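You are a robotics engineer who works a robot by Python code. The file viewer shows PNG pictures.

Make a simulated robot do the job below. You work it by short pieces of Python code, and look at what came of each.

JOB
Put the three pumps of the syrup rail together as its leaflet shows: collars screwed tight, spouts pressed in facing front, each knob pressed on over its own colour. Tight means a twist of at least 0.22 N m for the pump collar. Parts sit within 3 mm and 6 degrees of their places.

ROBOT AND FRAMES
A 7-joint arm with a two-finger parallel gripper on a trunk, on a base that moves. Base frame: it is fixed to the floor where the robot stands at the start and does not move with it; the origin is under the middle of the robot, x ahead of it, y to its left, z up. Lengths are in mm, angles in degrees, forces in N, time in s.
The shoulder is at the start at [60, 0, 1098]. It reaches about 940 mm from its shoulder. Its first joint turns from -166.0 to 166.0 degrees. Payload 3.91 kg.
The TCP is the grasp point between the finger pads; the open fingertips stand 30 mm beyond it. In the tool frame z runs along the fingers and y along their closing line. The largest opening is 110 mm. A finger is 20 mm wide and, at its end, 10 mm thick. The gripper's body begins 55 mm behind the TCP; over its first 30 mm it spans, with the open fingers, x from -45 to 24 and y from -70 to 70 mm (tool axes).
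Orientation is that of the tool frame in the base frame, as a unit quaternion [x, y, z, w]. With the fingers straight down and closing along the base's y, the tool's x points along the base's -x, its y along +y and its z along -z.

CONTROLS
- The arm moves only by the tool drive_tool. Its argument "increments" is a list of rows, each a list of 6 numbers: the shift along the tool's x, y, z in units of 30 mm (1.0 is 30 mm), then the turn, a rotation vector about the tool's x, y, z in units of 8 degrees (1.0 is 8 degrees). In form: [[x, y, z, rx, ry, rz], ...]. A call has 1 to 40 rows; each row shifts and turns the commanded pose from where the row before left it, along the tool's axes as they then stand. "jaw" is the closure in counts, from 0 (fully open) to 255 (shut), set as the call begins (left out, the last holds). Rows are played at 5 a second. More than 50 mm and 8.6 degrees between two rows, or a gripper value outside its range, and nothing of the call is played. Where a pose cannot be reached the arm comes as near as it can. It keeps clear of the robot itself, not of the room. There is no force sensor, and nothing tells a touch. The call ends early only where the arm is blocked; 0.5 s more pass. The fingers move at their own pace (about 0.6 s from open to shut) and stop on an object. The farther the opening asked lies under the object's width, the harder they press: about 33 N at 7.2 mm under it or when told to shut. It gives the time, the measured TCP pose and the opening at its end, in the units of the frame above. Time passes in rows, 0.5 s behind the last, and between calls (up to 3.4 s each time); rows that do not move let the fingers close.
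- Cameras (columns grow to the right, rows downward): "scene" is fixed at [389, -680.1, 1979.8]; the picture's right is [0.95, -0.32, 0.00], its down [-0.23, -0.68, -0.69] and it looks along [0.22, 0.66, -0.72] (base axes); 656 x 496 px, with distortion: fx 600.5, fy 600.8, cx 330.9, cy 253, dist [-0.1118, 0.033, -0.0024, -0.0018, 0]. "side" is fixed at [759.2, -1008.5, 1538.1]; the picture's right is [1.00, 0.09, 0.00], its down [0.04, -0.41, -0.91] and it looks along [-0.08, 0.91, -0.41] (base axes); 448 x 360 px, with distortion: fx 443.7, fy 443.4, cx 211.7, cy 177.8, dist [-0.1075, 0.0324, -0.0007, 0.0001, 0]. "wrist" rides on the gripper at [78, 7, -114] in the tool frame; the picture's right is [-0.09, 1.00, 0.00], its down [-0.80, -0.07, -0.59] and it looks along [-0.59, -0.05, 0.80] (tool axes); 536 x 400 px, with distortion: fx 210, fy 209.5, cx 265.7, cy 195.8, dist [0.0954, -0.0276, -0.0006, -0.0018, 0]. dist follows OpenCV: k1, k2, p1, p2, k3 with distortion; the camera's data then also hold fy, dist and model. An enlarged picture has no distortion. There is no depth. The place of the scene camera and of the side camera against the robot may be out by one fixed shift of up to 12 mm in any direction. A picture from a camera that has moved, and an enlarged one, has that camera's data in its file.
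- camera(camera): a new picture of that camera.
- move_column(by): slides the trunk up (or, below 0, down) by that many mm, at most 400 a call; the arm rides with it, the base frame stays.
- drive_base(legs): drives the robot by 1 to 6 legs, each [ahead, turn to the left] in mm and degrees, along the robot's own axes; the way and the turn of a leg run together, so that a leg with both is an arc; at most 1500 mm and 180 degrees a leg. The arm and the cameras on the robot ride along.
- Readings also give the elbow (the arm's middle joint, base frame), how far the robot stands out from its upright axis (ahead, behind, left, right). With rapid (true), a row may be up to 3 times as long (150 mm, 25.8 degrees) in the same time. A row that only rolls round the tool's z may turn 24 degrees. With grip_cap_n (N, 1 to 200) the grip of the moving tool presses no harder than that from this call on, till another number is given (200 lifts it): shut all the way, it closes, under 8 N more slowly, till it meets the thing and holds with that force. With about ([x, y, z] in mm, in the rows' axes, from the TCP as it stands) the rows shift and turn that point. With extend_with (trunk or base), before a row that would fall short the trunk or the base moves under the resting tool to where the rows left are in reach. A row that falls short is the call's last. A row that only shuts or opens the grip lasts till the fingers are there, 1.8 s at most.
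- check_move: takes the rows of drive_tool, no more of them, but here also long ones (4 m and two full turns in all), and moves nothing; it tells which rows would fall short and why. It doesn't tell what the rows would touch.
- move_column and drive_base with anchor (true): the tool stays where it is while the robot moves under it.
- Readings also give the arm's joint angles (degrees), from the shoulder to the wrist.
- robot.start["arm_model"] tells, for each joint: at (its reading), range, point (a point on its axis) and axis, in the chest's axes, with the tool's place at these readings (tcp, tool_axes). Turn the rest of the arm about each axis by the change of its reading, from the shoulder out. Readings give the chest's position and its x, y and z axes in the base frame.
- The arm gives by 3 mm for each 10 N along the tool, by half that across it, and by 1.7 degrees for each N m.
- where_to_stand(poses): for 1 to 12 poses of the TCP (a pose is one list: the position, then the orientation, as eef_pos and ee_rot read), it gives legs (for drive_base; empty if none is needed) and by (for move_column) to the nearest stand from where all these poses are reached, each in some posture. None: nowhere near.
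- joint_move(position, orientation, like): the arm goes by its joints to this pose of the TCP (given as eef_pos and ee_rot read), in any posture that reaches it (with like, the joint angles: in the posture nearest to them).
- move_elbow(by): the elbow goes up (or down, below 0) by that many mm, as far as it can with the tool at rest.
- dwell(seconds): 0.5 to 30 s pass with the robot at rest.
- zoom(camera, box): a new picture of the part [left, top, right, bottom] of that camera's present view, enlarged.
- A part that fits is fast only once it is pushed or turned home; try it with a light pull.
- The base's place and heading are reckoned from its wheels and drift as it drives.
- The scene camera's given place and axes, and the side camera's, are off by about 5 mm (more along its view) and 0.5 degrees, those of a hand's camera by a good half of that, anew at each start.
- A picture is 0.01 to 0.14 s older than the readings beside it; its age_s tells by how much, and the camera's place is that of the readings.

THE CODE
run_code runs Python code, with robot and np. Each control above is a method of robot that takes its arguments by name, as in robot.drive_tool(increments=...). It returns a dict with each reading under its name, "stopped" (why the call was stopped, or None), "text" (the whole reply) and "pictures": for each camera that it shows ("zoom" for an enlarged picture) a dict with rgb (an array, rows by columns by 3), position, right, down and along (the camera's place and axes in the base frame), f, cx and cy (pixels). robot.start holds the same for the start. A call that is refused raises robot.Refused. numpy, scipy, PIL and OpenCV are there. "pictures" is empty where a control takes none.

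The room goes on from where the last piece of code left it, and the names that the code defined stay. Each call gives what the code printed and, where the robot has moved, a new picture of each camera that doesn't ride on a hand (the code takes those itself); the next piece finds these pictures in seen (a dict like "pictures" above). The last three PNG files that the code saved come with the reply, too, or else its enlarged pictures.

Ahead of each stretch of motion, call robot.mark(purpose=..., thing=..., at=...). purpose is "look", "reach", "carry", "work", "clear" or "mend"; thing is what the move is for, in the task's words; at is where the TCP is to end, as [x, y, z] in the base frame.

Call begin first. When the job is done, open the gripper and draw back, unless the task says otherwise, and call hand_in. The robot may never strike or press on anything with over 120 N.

Request:
begin()

```text
The code runs in /workdir/runs/start0.
time: 0.0
eef_pos: [319.0, -169.7, 1126.1]
ee_rot: [0.0, 1.0, 0.0, 0.001]
opening: 110.0
joint angles: [-13.0, -10.1, -41.7, 128.2, -7.8, 59.6, -24.3]
elbow: [28.2, -32.8, 1478.2]
trunk travel left (down, up): [-543.0, 67.0]
robot x, y, heading: [2.0, 2.2, 0.0]
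stands out: [373.0, 250.0, 258.0, 258.0]
chest position: [-0.2, 0.2, 1096.9]
chest axes: [[1.0, 0.0, 0.0], [0.0, 1.0, 0.0], [0.0, 0.0, 1.0]]
at 0 s; pictures: scene, side
```

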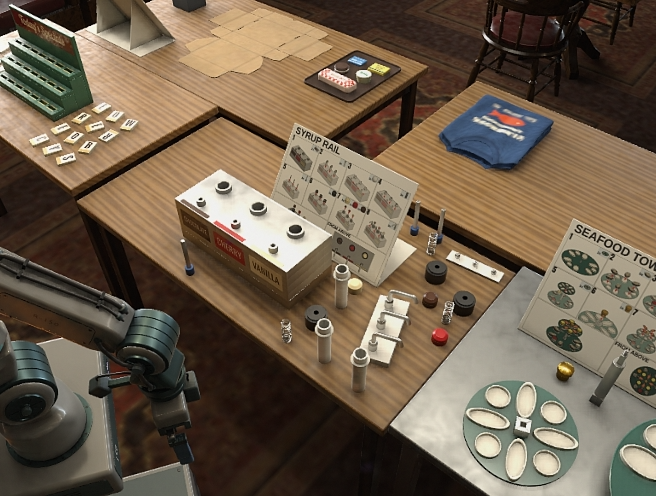

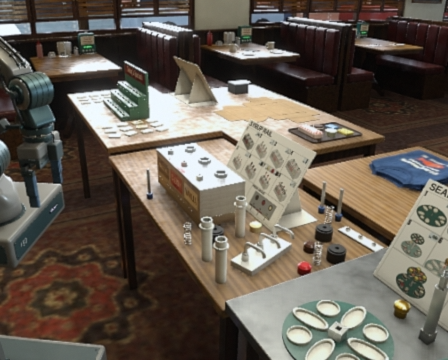

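```python
print(robot.start.keys())
print(robot.start['arm_model'])
print(robot.start['text'])
from PIL import Image
def save(p,name):
    Image.fromarray(p['rgb']).save(name)
r=robot.zoom(camera='scene',box=[265,115,425,290]); print(r['pictures']['zoom']['rgb'].shape); print({k:v for k,v in r['pictures']['zoom'].items() if k!='rgb'}); save(r['pictures']['zoom'],'a.png')
r=robot.zoom(camera='scene',box=[260,190,520,400]); save(r['pictures']['zoom'],'b.png')
r=robot.zoom(camera='side',box=[215,110,325,235]); save(r['pictures']['zoom'],'c.png')
```

```text
dict_keys(['stopped', 'text', 'time', 'eef_pos', 'ee_rot', 'opening', 'joint angles', 'elbow', 'trunk travel left (down, up)', 'robot x, y, heading', 'stands out', 'chest position', 'chest axes', 'pictures', 'arm_model'])
{'at': [-13.01, -10.13, -41.7, 128.23, -7.79, 59.6, -24.28], 'range': [[-164.0, 164.0], [-84.0, 118.0], [-147.0, 147.0], [2.0, 147.0], [-164.0, 164.0], [-115.0, 115.0], [-172.0, 172.0]], 'point': [[60.0, 0.0, -159.9], [60.0, 0.0, 0.1], [40.5, -4.5, 112.3], [27.6, -33.3, 379.1], [130.8, -85.5, 354.7], [318.0, -169.9, 234.3], [318.0, -169.9, 164.3]], 'axis': [[0.0, 0.0, -1.0], [-0.2251, 0.9743, 0.0], [-0.1714, -0.0396, 0.9844], [0.47, 0.8749, 0.117], [0.7862, -0.3547, -0.5061], [0.4112, 0.9115, 0.0001], [0.0, 0.0001, -1.0]], 'slides': [False, False, False, False, False, False, False], 'tcp': [318.0, -169.9, 29.3], 'tool_axes': [[-1.0, 0.0, 0.0], [0.0, 1.0, 0.0001], [0.0, 0.0001, -1.0]]}
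time: 0.0
eef_pos: [319.0, -169.7, 1126.1]
ee_rot: [0.0, 1.0, 0.0, 0.001]
opening: 110.0
joint angles: [-13.0, -10.1, -41.7, 128.2, -7.8, 59.6, -24.3]
elbow: [28.2, -32.8, 1478.2]
trunk travel left (down, up): [-543.0, 67.0]
robot x, y, heading: [2.0, 2.2, 0.0]
stands out: [373.0, 250.0, 258.0, 258.0]
chest position: [-0.2, 0.2, 1096.9]
chest axes: [[1.0, 0.0, 0.0], [0.0, 1.0, 0.0], [0.0, 0.0, 1.0]]
(502, 656, 3)
{'position': array([ 389. , -680.1, 1979.8]), 'right': array([ 0.947 , -0.3212,  0.    ]), 'down': array([-0.2317, -0.6832, -0.6925]), 'along': array([ 0.2224,  0.6558, -0.7215]), 'f': 1710.2, 'cx': 287.0, 'cy': 395.7, 'age_s': 0.092}
at 0 s; pictures: a.png, b.png, c.png
```

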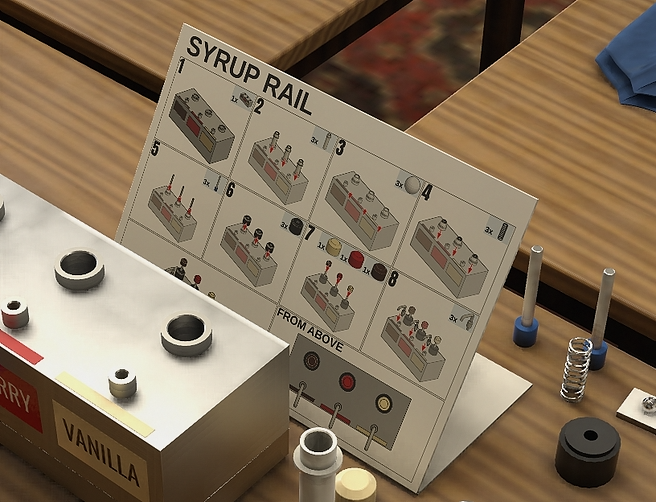

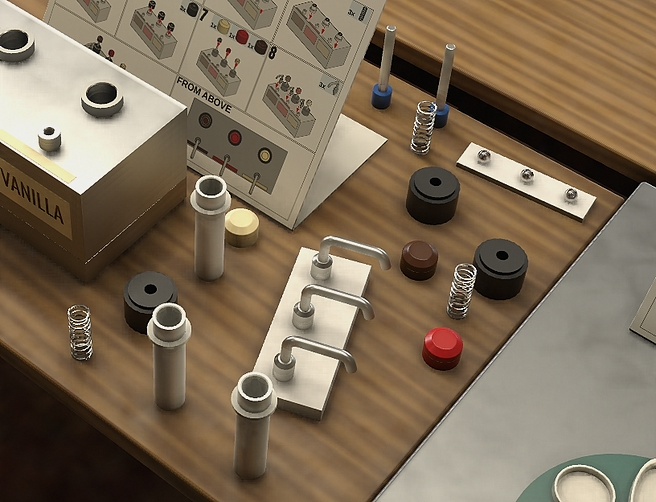

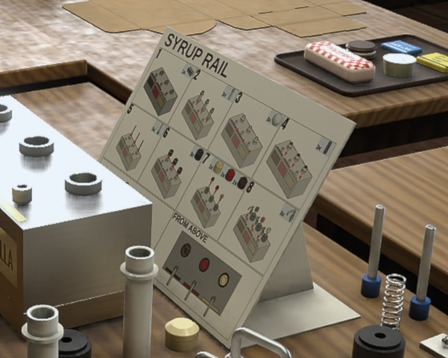

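```python
r=robot.zoom(camera='scene',box=[275,120,365,195]); save(r['pictures']['zoom'],'a.png')
r=robot.zoom(camera='scene',box=[335,150,425,230]); save(r['pictures']['zoom'],'b.png')
r=robot.zoom(camera='scene',box=[315,190,405,285]); save(r['pictures']['zoom'],'c.png')
```

```text
at 0 s; pictures: a.png, b.png, c.png
```

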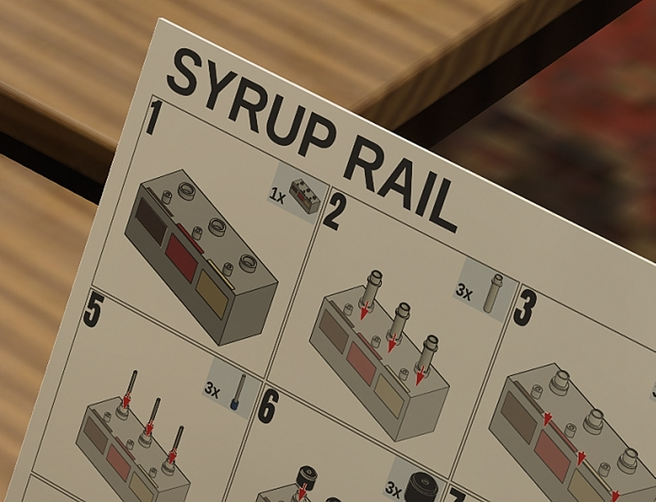

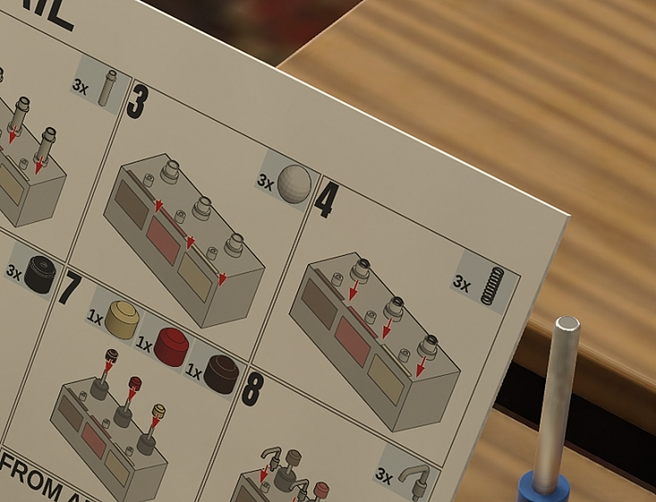

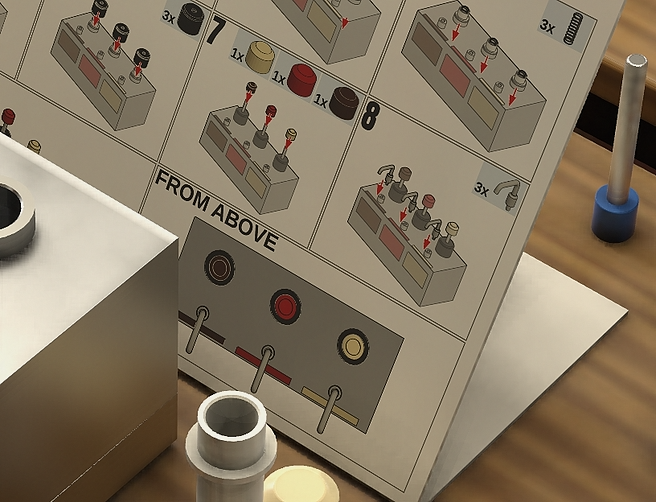

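```python
r=robot.zoom(camera='scene',box=[275,165,345,220]); save(r['pictures']['zoom'],'a.png')
r=robot.zoom(camera='scene',box=[165,160,345,310]); save(r['pictures']['zoom'],'b.png')
r=robot.zoom(camera='side',box=[130,130,260,235]); save(r['pictures']['zoom'],'c.png')
```

```text
at 0 s; pictures: a.png, b.png, c.png
```

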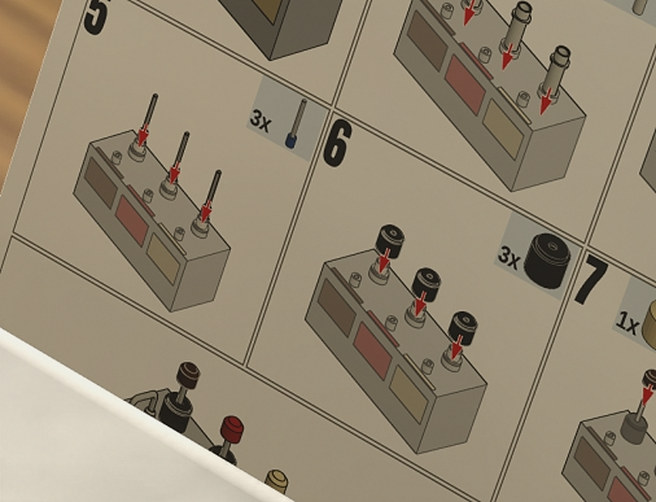

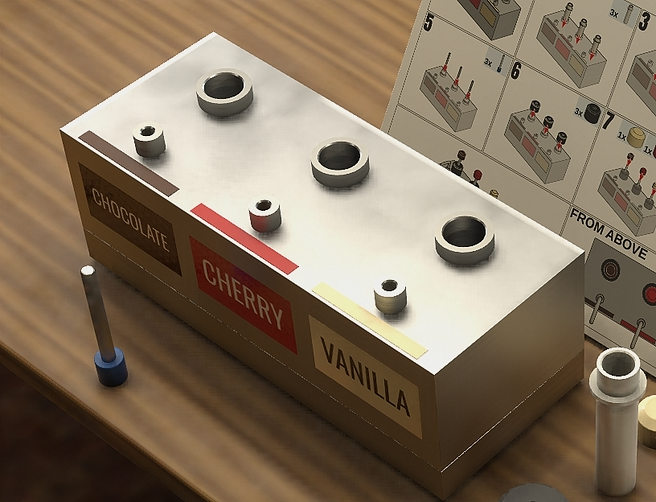

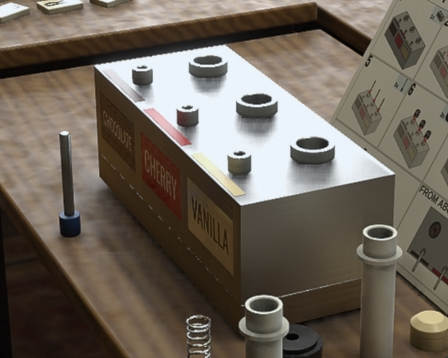

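```python
r=robot.zoom(camera='side',box=[175,185,305,290]); save(r['pictures']['zoom'],'a.png')
r=robot.zoom(camera='side',box=[285,180,395,280]); save(r['pictures']['zoom'],'b.png')
r=robot.camera(camera='wrist'); save(r['pictures']['wrist'],'c.png'); print({k:v for k,v in r['pictures']['wrist'].items() if k!='rgb'})
```

```text
{'position': array([ 240.1, -162.5, 1241.1]), 'right': array([ 0.0891,  0.996 , -0.0014]), 'down': array([ 0.8015, -0.0708,  0.5939]), 'along': array([ 0.5914, -0.0541, -0.8046]), 'f': 210.0, 'cx': 265.7, 'cy': 195.8, 'fy': 209.5, 'dist': array([ 0.0954, -0.0276, -0.0006, -0.0018,  0.    ]), 'model': 'radial', 'age_s': 0.111}
at 0 s; pictures: a.png, b.png, c.png
```

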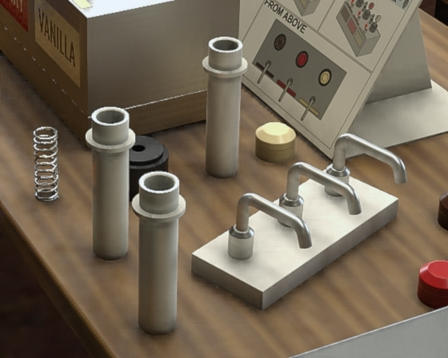

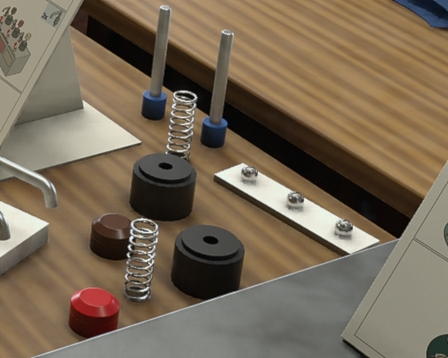

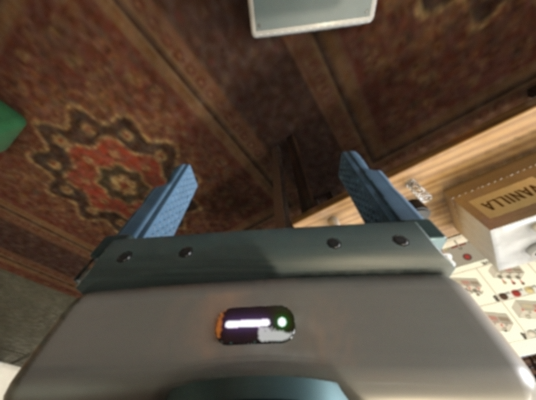

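```python
import cv2
from scipy.spatial.transform import Rotation as Rot
from scipy.optimize import least_squares
np.set_printoptions(precision=2,suppress=True,linewidth=160)
P={}
def Z(name,cam,box,out=None):
    r=robot.zoom(camera=cam,box=[int(b) for b in box]); p=r['pictures']['zoom']; P[name]=p
    if out: save(p,out)
    return p
def axes(p): return np.array([p['right'],p['down'],p['along']],float)
def ray(p,u,v):
    if 'dist' in p and p['dist'] is not None:
        K=np.array([[p['f'],0,p['cx']],[0,p.get('fy',p['f']),p['cy']],[0,0,1]])
        x,y=cv2.undistortPoints(np.array([[[u,v]]],float),K,np.array(p['dist'],float))[0,0]
    else:
        x,y=(u-p['cx'])/p['f'],(v-p['cy'])/p.get('fy',p['f'])
    d=axes(p).T@np.array([x,y,1.]); return np.array(p['position'],float),d/np.linalg.norm(d)
def proj(p,X):
    X=np.atleast_2d(np.array(X,float)); c=(X-p['position'])@axes(p).T
    x,y=c[:,0]/c[:,2],c[:,1]/c[:,2]
    if 'dist' in p and p['dist'] is not None:
        k1,k2,p1,p2,k3=p['dist']; r2=x*x+y*y; s=1+k1*r2+k2*r2*r2+k3*r2**3
        x,y=x*s+2*p1*x*y+p2*(r2+2*x*x), y*s+p1*(r2+2*y*y)+2*p2*x*y
    return np.stack([p['f']*x+p['cx'],p.get('fy',p['f'])*y+p['cy']],1)
def tri(obs):
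    A=np.zeros((3,3));b=np.zeros(3);R=[]
    for p,u,v in obs:
        o,d=ray(P[p] if isinstance(p,str) else p,u,v);M=np.eye(3)-np.outer(d,d);A+=M;b+=M@o;R.append((o,M))
    X=np.linalg.solve(A,b); return X,np.array([np.linalg.norm(M@(X-o)) for o,M in R])
def onz(p,u,v,z):
    o,d=ray(P[p] if isinstance(p,str) else p,u,v); return o+d*(z-o[2])/d[2]
Z('s1','scene',[170,160,280,245],'a.png');Z('s2','scene',[235,200,345,305],'b.png');Z('d1','side',[140,135,255,225],'c.png')
for k in P: print(k,{a:b for a,b in P[k].items() if a!='rgb'},P[k]['rgb'].shape)
```

```text
s1 {'position': array([ 389. , -680.1, 1979.8]), 'right': array([ 0.95, -0.32,  0.  ]), 'down': array([-0.23, -0.68, -0.69]), 'along': array([ 0.22,  0.66, -0.72]), 'f': 3514.2, 'cx': 951.6, 'cy': 548.1, 'age_s': 0.092} (502, 656, 3)
s2 {'position': array([ 389. , -680.1, 1979.8]), 'right': array([ 0.95, -0.32,  0.  ]), 'down': array([-0.23, -0.68, -0.69]), 'along': array([ 0.22,  0.66, -0.72]), 'f': 2861.0, 'cx': 523.6, 'cy': 252.7, 'age_s': 0.092} (502, 656, 3)
d1 {'position': array([  759.2, -1008.5,  1538.1]), 'right': array([1.  , 0.09, 0.  ]), 'down': array([ 0.04, -0.41, -0.91]), 'along': array([-0.08,  0.91, -0.41]), 'f': 1721.2, 'cx': 279.3, 'cy': 170.5, 'age_s': 0.084} (358, 448, 3)
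at 0 s; pictures: a.png, b.png, c.png
```

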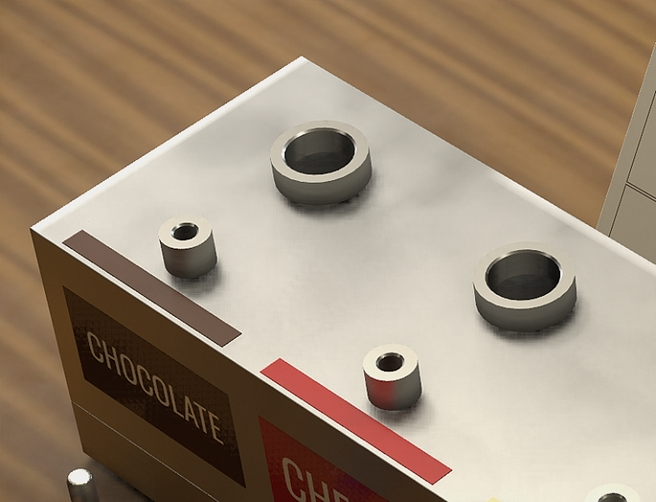

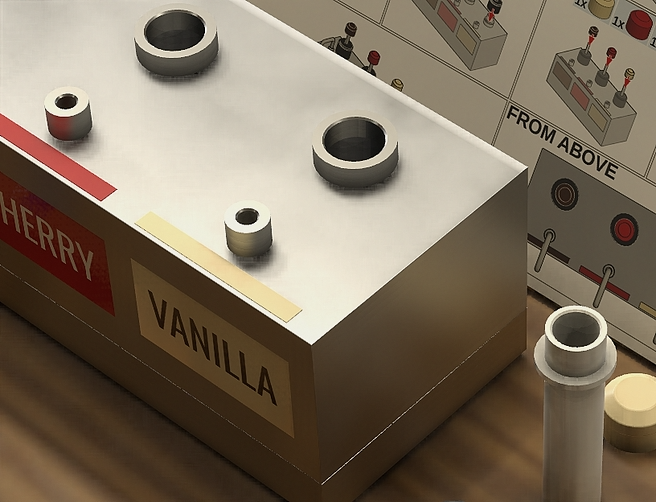

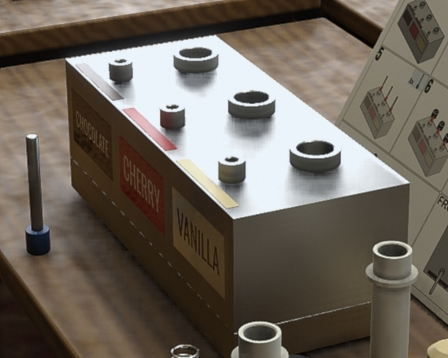

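```python
Z('s3','scene',[270,255,400,400],'a.png');Z('s4','scene',[365,275,485,375],'b.png');Z('s5','scene',[400,195,510,290],'c.png')
Z('d2','side',[175,185,305,290]);Z('d3','side',[285,180,395,280])
```

```text
at 0 s; pictures: a.png, b.png, c.png
```

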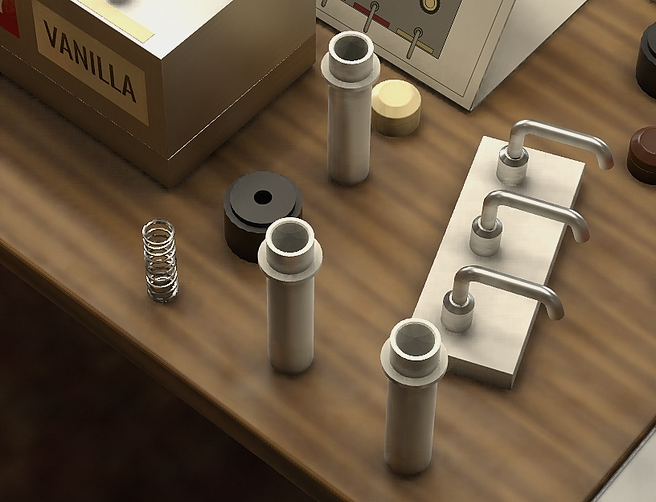

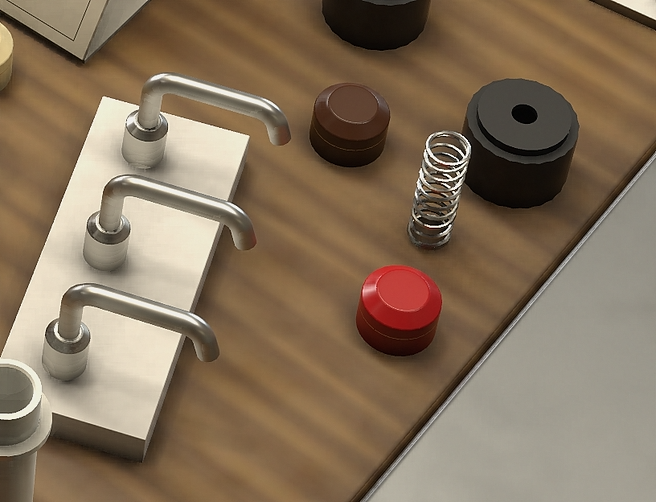

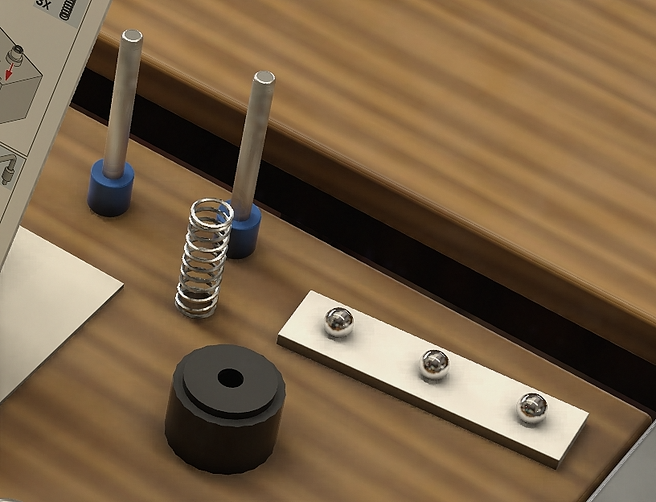

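```python
obs={
'sockC':[('s1',320,151),('d1',196,53)],
'sockR':[('s1',524,273),('d1',251.5,97.5)],
'sockV':[('s2',355,139),('d1',315,148.5)],
'nipC':[('s1',185,232),('d1',120,62.5)],
'nipR':[('s1',390,362),('d1',172,108)],
'nipV':[('s2',247,216),('d1',231.5,160.5)],
'cFL':[('s1',31,229),('d1',66,59)],
'cBL':[('s1',302,56),('d1',216,35)],
'cFR':[('s2',311,344),('d1',232,220)],
'cBR':[('s2',528,168),('d1',409,183)],
'bar1':[('s3',351,47),('d2',225.5,45)],
'bar2':[('s3',290,236),('d2',110,116)],
'bar3':[('s3',415.5,338),('d2',158.5,182)],
'col1':[('s3',263,197),('d2',141,148)],
'col2':[('s5',231,378),('d3',165,165)],
'col3':[('s4',524.5,114),('d3',210.5,240)],
'kV':[('s3',396,95),('d2',275,129)],
'kC':[('s4',351.5,103),('d3',112,222)],
'kR':[('s4',402,290),('d3',94,297)],
'spr1':[('s3',158,232),('d2',45.5,132)],
'spr2':[('s5',212,213),('d3',184.5,97)],
'spr3':[('s4',448,149),('d3',143.5,226)],
'pl2':[('s5',132,36),('d3',165,8)],
'pl3':[('s5',264,77),('d3',227,32)],
'b1':[('s5',339,322),('d3',249,173)],
'b2':[('s5',434,364),('d3',295.5,199.5)],
'b3':[('s5',532,408),('d3',344,228)],
'pl1':[('s1',80,477),('d1',32,136)],
'trayc':[('s4',141,440),('d2',263,290)],
'trayb':[('s4',141,461),('d2',263,309)],
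}
E={}
for k,o in obs.items():
    X,e=tri(o);E[k]=X;print(k,X,e)
```

```text
sockC [524.08 625.78 922.3 ] [6.94 6.94]
sockR [593.41 511.27 921.95] [6.22 6.22]
sockV [662.6  393.74 922.48] [6. 6.]
nipC [453.25 584.73 925.36] [6.49 6.49]
nipR [522.86 468.82 925.87] [6.29 6.29]
nipV [592.38 352.8  926.22] [5.99 5.99]
cFL [387.74 628.96 909.97] [7.48 7.48]
cBL [532.7  716.89 909.  ] [7.65 7.65]
cFR [602.35 271.31 908.75] [5.43 5.43]
cBR [747.31 355.69 909.43] [6.03 6.03]
bar1 [736.52 248.53 897.51] [5.7 5.7]
bar2 [641.89 101.62 899.68] [5.48 5.48]
bar3 [690.96  -0.06 900.13] [5. 5.]
col1 [658.54 213.33 801.36] [7.18 7.18]
col2 [1010.45  253.43  803.05] [5.86 5.86]
col3 [1031.73  133.01  801.82] [5.51 5.51]
kV [787.22 283.48 788.77] [5.93 5.93]
kC [956.47 178.76 786.82] [4.6 4.6]
kR [928.12  60.53 788.6 ] [5.08 5.08]
spr1 [572.26 184.11 831.86] [6.51 6.51]
spr2 [1039.62  344.05  827.12] [5.63 5.63]
spr3 [969.52 105.55 830.1 ] [5.27 5.27]
pl2 [1027.94  432.21  880.56] [5.86 5.86]
pl3 [1079.53  379.75  881.17] [5.9 5.9]
b1 [1097.29  293.82  774.9 ] [6.01 6.01]
b2 [1131.26  251.4   773.72] [6.06 6.06]
b3 [1164.49  207.65  773.09] [5.77 5.77]
pl1 [382.85 484.99 884.98] [7.06 7.06]
trayc [776.19  26.64 781.34] [6.83 6.83]
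trayb [777.25  26.55 762.32] [6.42 6.42]
at 0 s; pictures: none, as the robot has not moved
```

```python
Z('s6','scene',[0,230,330,495],'a.png');Z('d4','side',[0,130,260,359],'b.png')
sc=robot.start['pictures']['scene']; sd=robot.start['pictures']['side']
P['sc0']=sc;P['sd0']=sd
U=np.array([0.859,0.512,0]);V=np.array([-0.512,0.859,0])
def uv(X): return np.array([X@U,X@V,X[2]])
for n,(u,v) in dict(FL=(78,201),FR=(386,428),BR=(519,272),BL=(221,118)).items():
    X=onz(sc,u,v,762);print(n,X,uv(X))
for k in E: print(k,uv(E[k]))
Z('s7','scene',[300,250,656,495],'c.png')
```

```text
FL [ 88.26 892.67 762.  ] [532.86 721.62 762.  ]
FR [ 707.51 -122.01  762.  ] [ 545.29 -467.05  762.  ]
BR [1232.86  190.59  762.  ] [1156.61 -467.51  762.  ]
BL [ 605.3  1194.53  762.  ] [1131.55  716.19  762.  ]
sockC [770.58 269.21 922.3 ]
sockR [771.51 135.35 921.95]
sockV [770.76  -1.03 922.48]
nipC [688.73 270.22 925.36]
nipR [689.18 135.01 925.87]
nipV [689.49  -0.24 926.22]
cFL [655.09 341.76 909.97]
cBL [824.64 343.06 909.  ]
cFR [656.33 -75.35 908.75]
cBR [824.05 -77.08 909.43]
bar1 [ 759.91 -163.61  897.51]
bar2 [ 603.42 -241.35  899.68]
bar3 [ 593.51 -353.83  900.13]
col1 [ 674.91 -153.92  801.36]
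col2 [ 997.74 -299.65  803.05]
col3 [ 954.36 -413.99  801.82]
kV [ 821.36 -159.55  788.77]
kC [ 913.13 -336.16  786.82]
kR [ 828.24 -423.2   788.6 ]
spr1 [ 585.83 -134.85  831.86]
spr2 [1069.19 -236.75  827.12]
spr3 [ 886.86 -405.73  830.1 ]
pl2 [1104.29 -155.04  880.56]
pl3 [1121.75 -226.52  881.17]
b1 [1093.01 -309.42  774.9 ]
b2 [1100.47 -363.25  773.72]
b3 [1106.62 -417.84  773.09]
pl1 [577.18 220.59 884.98]
trayc [ 680.39 -374.53  781.34]
trayb [ 681.26 -375.14  762.32]
at 0 s; pictures: a.png, b.png, c.png
```

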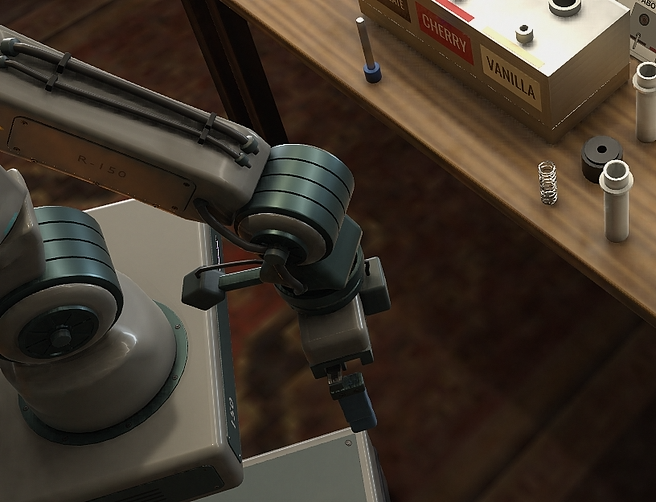

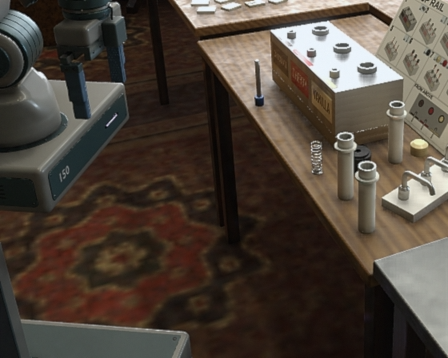

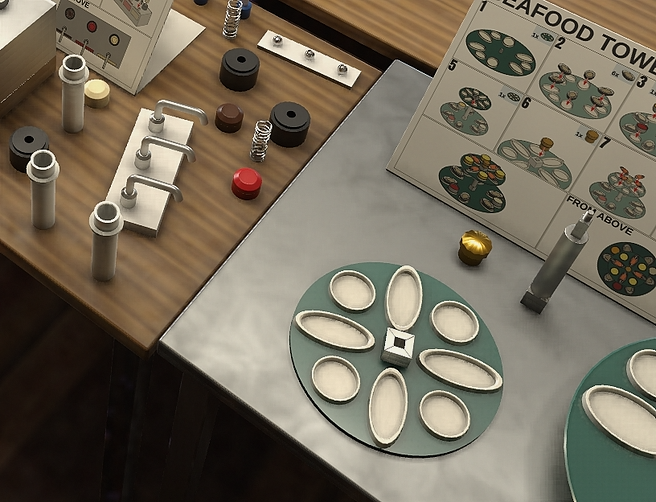

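```python
for n,o in dict(chFL=[('s6',207,199),('d4',123,84)],chFR=[('s6',232,458),('d4',45,174)],chFRb=[('s6',243,482),('d4',52,209)],base=[('s6',362,430),('d4',189,333)]).items():
    print(n,*tri(o))
Z('s8','scene',[265,115,425,290]);Z('d5','side',[215,110,325,235])
for n,o in dict(TL=[('s8',185,23),('d5',167,28)],TR=[('s8',538,198),('d5',356,124)],BR=[('s8',417,492),('d5',227,358)],foot=[('s8',532,384),('d5',360,316)]).items():
    X,e=tri(o);print(n,X,uv(X),e)
def Rdown(yaw):
    # yaw: direction (deg, base) of the tool's -x
    return Rot.from_euler('z',yaw,degrees=True)*Rot.from_quat([0,1,0,0])
def pose(X,R): return [float(a) for a in X]+[float(a) for a in R.as_quat()]
R0=Rdown(31)
ps=[pose(E[k]+[0,0,dz],R0) for k,dz in [('b1',0),('b3',0),('pl3',0),('pl1',0),('sockC',200),('bar3',0),('spr1',0),('kR',0)]]
r=robot.where_to_stand(poses=ps);print(r)
```

```text
chFL [172.41 178.75 953.36] [10.62 10.62]
chFR [ 170.75 -136.04  939.65] [8.9 8.9]
chFRb [ 162.74 -125.85  862.99] [8.74 8.74]
base [232.31 196.25 260.88] [12.2 12.2]
TL [ 758.99  712.36 1018.94] [1016.7   223.31 1018.94] [5.4 5.4]
TR [ 976.17  353.07 1019.53] [1019.3  -196.51 1019.53] [5.23 5.23]
BR [845.89 280.12 749.64] [ 870.04 -192.47  749.64] [1.77 1.77]
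foot [1006.79  367.68  762.05] [1053.09 -199.64  762.05] [6.16 6.16]
{'stopped': None, 'text': 'legs: None\nby: None', 'legs': None, 'by': None, 'pictures': {}}
at 0 s; pictures: scene, side, 025_zoom.png, 026_zoom.png
```

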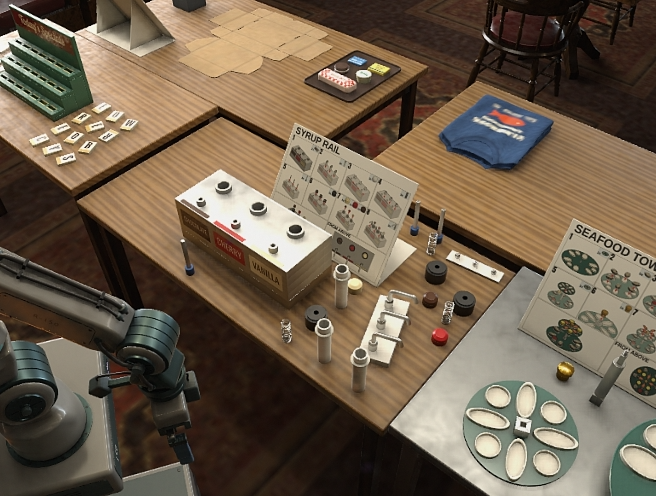

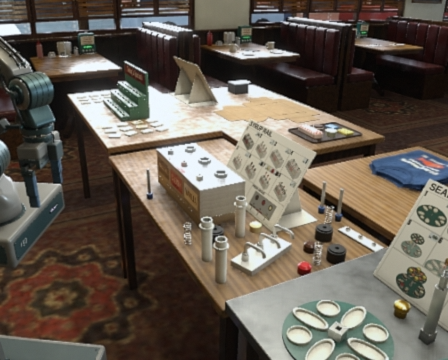

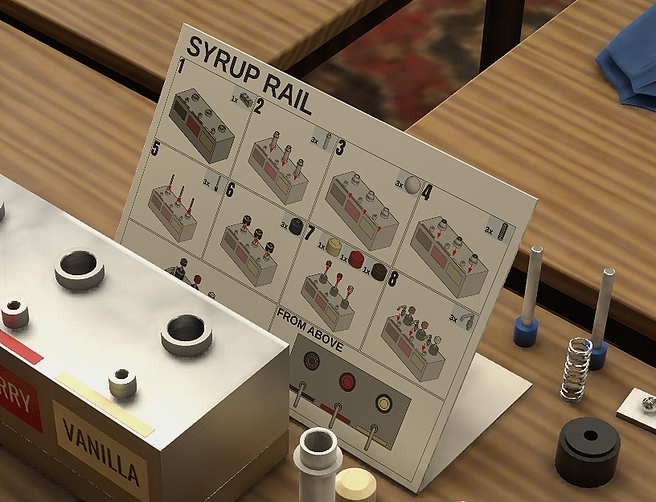

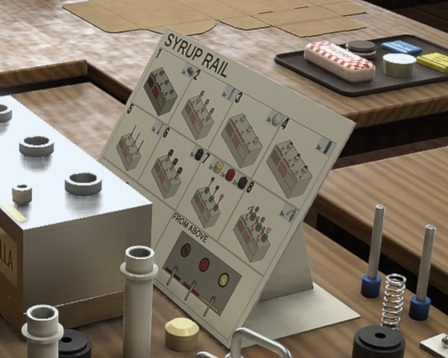

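```python
def gam(p,g=0.45): return (255*(p['rgb']/255.)**g).astype(np.uint8)
p=Z('s9','scene',[280,370,470,495]);Image.fromarray(gam(p)).save('a.png')
p=Z('d6','side',[150,250,290,359]);Image.fromarray(gam(p)).save('b.png')
Image.fromarray(gam(P['d4'])).save('c.png')
AM=robot.start['arm_model']
JP=np.array(AM['point']);JA=np.array(AM['axis']);JA/=np.linalg.norm(JA,axis=1)[:,None];Q0=np.array(AM['at']);JR=np.array(AM['range'])
def fk(q,all=False):
    R=np.eye(3);t=np.zeros(3);pts=[]
    for i in range(7):
        pts.append(R@JP[i]+t)
        Ri=Rot.from_rotvec(JA[i]*np.radians(q[i]-Q0[i])).as_matrix()
        t=t+R@(JP[i]-Ri@JP[i]);R=R@Ri
    X=R@np.array(AM['tcp'])+t;M=R@np.array(AM['tool_axes']).T
    return (X,M,pts) if all else (X,M)
for e in [2,10,20,30,45,90,128,147]:
    X,M,pts=fk([0,0,0,e,0,0,0],True);print(e,np.linalg.norm(pts[5]-pts[1]),pts[3],pts[5])
print(onz(P['d4'],235,243,0),uv(onz(P['d4'],235,243,0)))
```

```text
2 731.2117680322882 [ 97.8   -0.03 380.06] [ 72.2    0.   731.21]
10 733.8215786851689 [ 97.8   -0.03 380.06] [121.32   0.   731.35]
20 732.0647979577244 [ 97.8   -0.03 380.06] [181.97  -0.   721.93]
30 724.7458340312227 [ 97.8   -0.03 380.06] [240.05  -0.   702.12]
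45 703.4723083685619 [ 97.8   -0.03 380.06] [318.56  -0.01 654.33]
90 570.0651255223371 [ 97.8   -0.03 380.06] [447.84  -0.02 417.9 ]
128 388.92386234042635 [ 97.8   -0.03 380.06] [396.93  -0.02 194.37]
147 281.3195063330107 [ 97.8   -0.03 380.06] [320.18  -0.02 107.1 ]
[168.62 879.71   0.  ] [595.26 669.34   0.  ]
at 0 s; pictures: a.png, b.png, c.png
```

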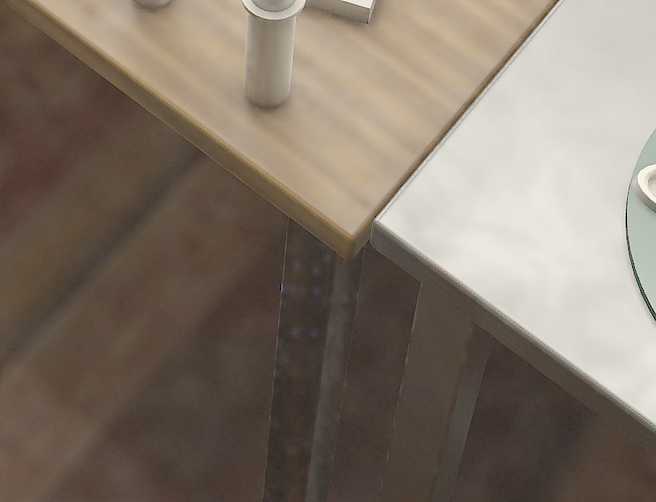

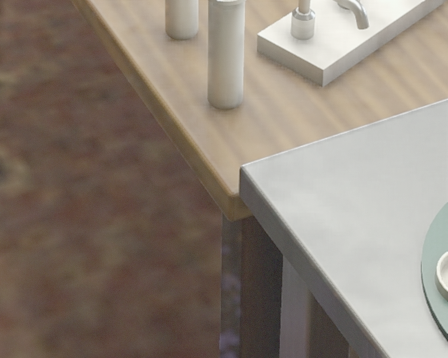

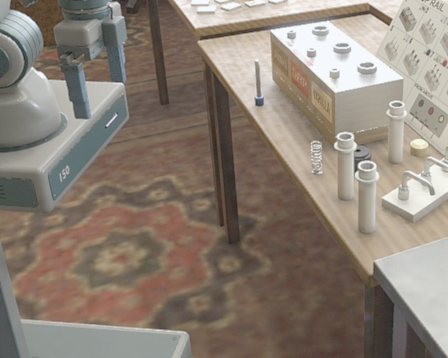

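```python
r=robot.camera(camera='wrist');w0=r['pictures']['wrist'];P['w0']=w0
for u,v in [(253,37),(372,22)]:
    print([onz(w0,u,v,z) for z in (260,300,340)])
for z in (260,300,340): print(onz(P['s6'],362,430,z),onz(P['d4'],189,333,z))
Z('g1','scene',[80,330,210,480],'a.png');Z('g2','side',[0,100,90,220],'b.png')
Z('w1','wrist',[200,0,420,100],'c.png')
# leg
for p,u,v in [('s9',289,217),('s9',265,500),('s9',307,500),('s9',331,500),('d6',222,340),('d6',242,340),('d6',280,340)]:
    o,d=ray(P[p],u,v); print(p,u,v,[uv(o+d*(uu-o@U)/(d@U)) for uu in (560,580,600)])
```

```text
[array([ 243.73, -209.75,  260.  ]), array([ 243.58, -207.82,  300.  ]), array([ 243.44, -205.9 ,  340.  ])]
[array([245.62, 207.09, 260.  ]), array([245.39, 192.02, 300.  ]), array([245.17, 176.96, 340.  ])]
[222.66 188.63 260.  ] [240.76 206.26 260.  ]
[226.53 168.42 300.  ] [256.98 168.24 300.  ]
[230.39 148.22 340.  ] [273.21 130.22 340.  ]
s9 289 217 [array([ 560.  , -399.36,  675.02]), array([ 580.  , -385.98,  629.56]), array([ 600. , -372.6,  584.1])]
s9 265 500 [array([ 560.  , -399.3 ,  157.43]), array([ 580.  , -385.92,   93.94]), array([ 600.  , -372.54,   30.45])]
s9 307 500 [array([ 560.  , -441.96,  230.98]), array([ 580.  , -430.06,  170.05]), array([ 600.  , -418.17,  109.12])]
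s9 331 500 [array([ 560.  , -464.82,  270.4 ]), array([ 580.  , -453.72,  210.84]), array([ 600.  , -442.63,  151.29])]
d6 222 340 [array([ 560.  , -427.41,  562.17]), array([ 580.  , -388.39,  516.15]), array([ 600.  , -349.37,  470.14])]
d6 242 340 [array([ 560.  , -465.34,  598.03]), array([ 580.  , -428.11,  553.71]), array([ 600.  , -390.88,  509.38])]
d6 280 340 [array([ 560.  , -530.24,  659.38]), array([ 580.  , -496.07,  617.95]), array([ 600.  , -461.9 ,  576.52])]
at 0 s; pictures: a.png, b.png, c.png
```

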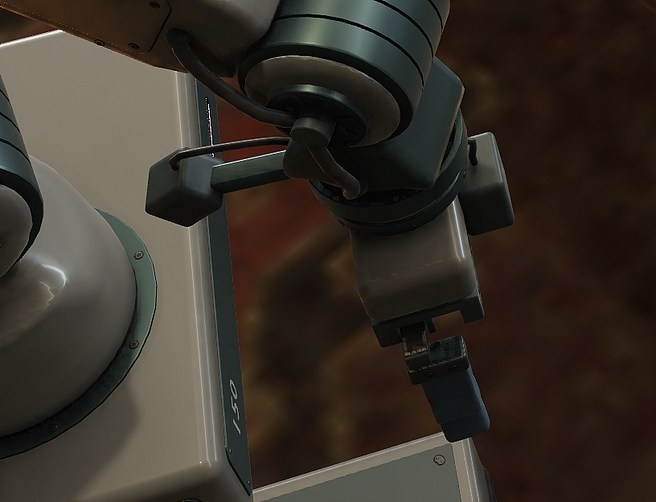

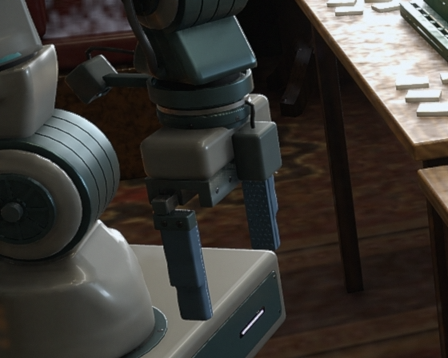

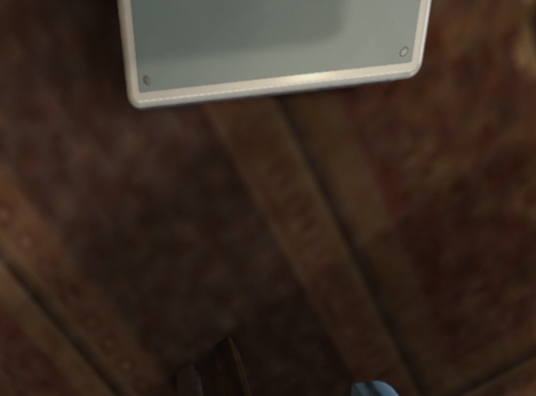

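```python
def arcs(legs):
    x=y=h=0
    for a,t in legs:
        t=np.radians(t)
        if abs(t)<1e-6: x+=a*np.cos(h);y+=a*np.sin(h)
        else: x+=a/t*(np.sin(h+t)-np.sin(h));y+=-a/t*(np.cos(h+t)-np.cos(h))
        h+=t
    return np.array([x,y,np.degrees(h)])
tg=225*U-140*V
s=least_squares(lambda p:arcs([[p[0],p[1]],[p[0],30.8-p[1]]])[:2]-tg[:2],[130,-20]).x
legs=[[float(s[0]),float(s[1])],[float(s[0]),float(30.8-s[1])]];print(legs,arcs(legs))
robot.mark(purpose='reach',thing='pump barrel',at=[float(a) for a in 544*U-310*V+[0,0,1126]])
r=robot.drive_base(legs=legs);print(r['text'])
last=r
r=robot.camera(camera='wrist');P['w2']=r['pictures']['wrist'];save(P['w2'],'a.png');print(r['text']);print({k:v for k,v in P['w2'].items() if k!='rgb'})
```

```text
[[135.95347266410369, -17.388238170600005], [135.95347266410369, 48.1882381706]] [264.95  -5.06  30.8 ]
time: 3.7
eef_pos: [615.4, 7.0, 1126.9]
ee_rot: [-0.261, 0.965, 0.0, 0.0]
opening: 110.0
joint angles: [-13.0, -10.2, -41.6, 128.2, -7.8, 59.6, -24.3]
elbow: [295.0, -21.4, 1475.3]
trunk travel left (down, up): [-543.0, 67.0]
robot x, y, heading: [256.9, -5.7, 30.2]
stands out: [373.0, 256.0, 258.0, 258.0]
chest position: [255.4, -5.9, 1097.7]
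chest axes: [[0.8642, 0.5031, 0.0001], [-0.5031, 0.8642, 0.0], [-0.0001, 0.0, 1.0]]
taken
{'position': array([ 544.5,  -26. , 1241.5]), 'right': array([-0.42,  0.91, -0.  ]), 'down': array([0.73, 0.34, 0.6 ]), 'along': array([ 0.54,  0.25, -0.8 ]), 'f': 210.0, 'cx': 265.7, 'cy': 195.8, 'fy': 209.5, 'dist': array([ 0.1 , -0.03, -0.  , -0.  ,  0.  ]), 'model': 'radial', 'age_s': 0.098}
at 4 s; pictures: scene, side, a.png
```

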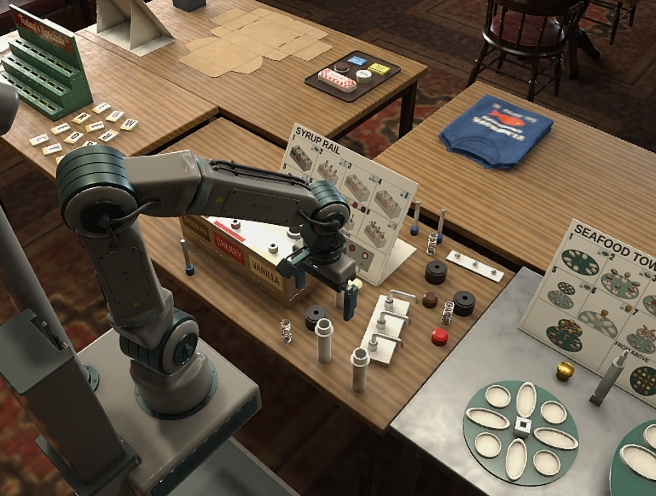

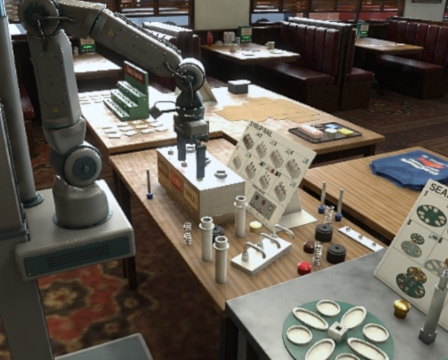

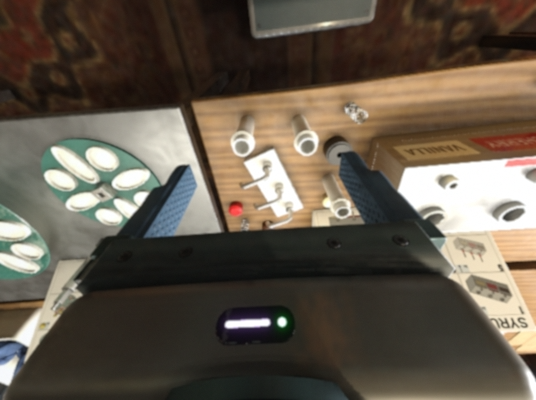

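```python
print({k:v for k,v in last.items() if k not in('text','pictures')})
np.set_printoptions(precision=3)
print(P['w2']['position'],axes(P['w2']))
print(P['w0']['position'],axes(P['w0']))
Z('w2a','wrist',[220,95,380,215],'a.png');Z('w2b','wrist',[390,130,535,240],'b.png');Z('w2c','wrist',[215,140,365,240],'c.png')
print({k:v for k,v in P['w2a'].items() if k!='rgb'})
print({k:v for k,v in P['w2b'].items() if k!='rgb'})
```

```text
{'stopped': None, 'time': 3.7, 'eef_pos': [615.4, 7.0, 1126.9], 'ee_rot': [-0.261, 0.965, 0.0, 0.0], 'opening': 110.0, 'joint angles': [-13.0, -10.2, -41.6, 128.2, -7.8, 59.6, -24.3], 'elbow': [295.0, -21.4, 1475.3], 'trunk travel left (down, up)': [-543.0, 67.0], 'robot x, y, heading': [256.9, -5.7, 30.2], 'stands out': [373.0, 256.0, 258.0, 258.0], 'chest position': [255.4, -5.9, 1097.7], 'chest axes': [[0.8642, 0.5031, 0.0001], [-0.5031, 0.8642, 0.0], [-0.0001, 0.0, 1.0]]}
[ 544.5  -26.  1241.5] [[-0.425  0.905 -0.001]
 [ 0.727  0.342  0.595]
 [ 0.539  0.252 -0.803]]
[ 240.1 -162.5 1241.1] [[ 0.089  0.996 -0.001]
 [ 0.801 -0.071  0.594]
 [ 0.591 -0.054 -0.805]]
{'position': array([ 544.5,  -26. , 1241.5]), 'right': array([-0.425,  0.905, -0.001]), 'down': array([0.727, 0.342, 0.595]), 'along': array([ 0.539,  0.252, -0.803]), 'f': 704.1, 'cx': 156.6, 'cy': 331.2, 'age_s': 0.098}
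{'position': array([ 544.5,  -26. , 1241.5]), 'right': array([-0.425,  0.905, -0.001]), 'down': array([0.727, 0.342, 0.595]), 'along': array([ 0.539,  0.252, -0.803]), 'f': 777.8, 'cx': -419.8, 'cy': 236.0, 'age_s': 0.098}
at 4 s; pictures: a.png, b.png, c.png
```

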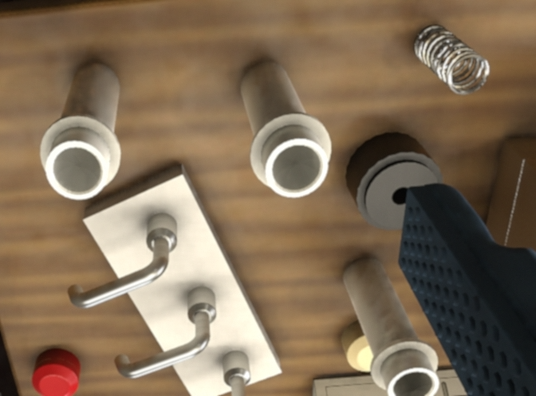

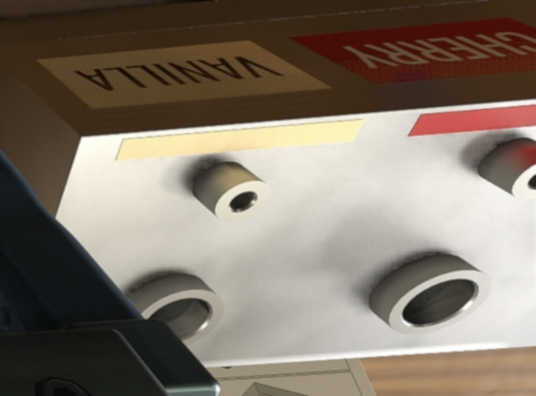

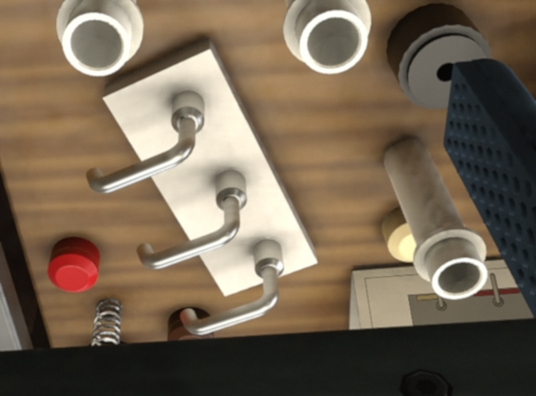

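```python
Z('g3','scene',[275,235,385,330],'a.png');Z('g4','side',[160,115,235,190],'b.png');Z('g5','wrist',[130,130,410,260],'c.png')
X=np.array(last['eef_pos']);R=Rot.from_quat(last['ee_rot'])
tips=np.array([[sx*10,sy*55,30] for sx in(1,-1) for sy in (1,-1)])
for k in ['g3','g4','g5']: print(k,proj(P[k],X+R.apply(tips)))
```

```text
g3 [[183.949 283.042]
 [414.176 440.097]
 [220.781 251.889]
 [450.501 406.083]]
g4 [[133.449 231.414]
 [212.947 306.67 ]
 [167.336 225.512]
 [249.121 299.724]]
g5 [[404.84  104.016]
 [114.147 127.938]
 [398.912 151.013]
 [128.503 171.647]]
at 4 s; pictures: a.png, b.png, c.png
```

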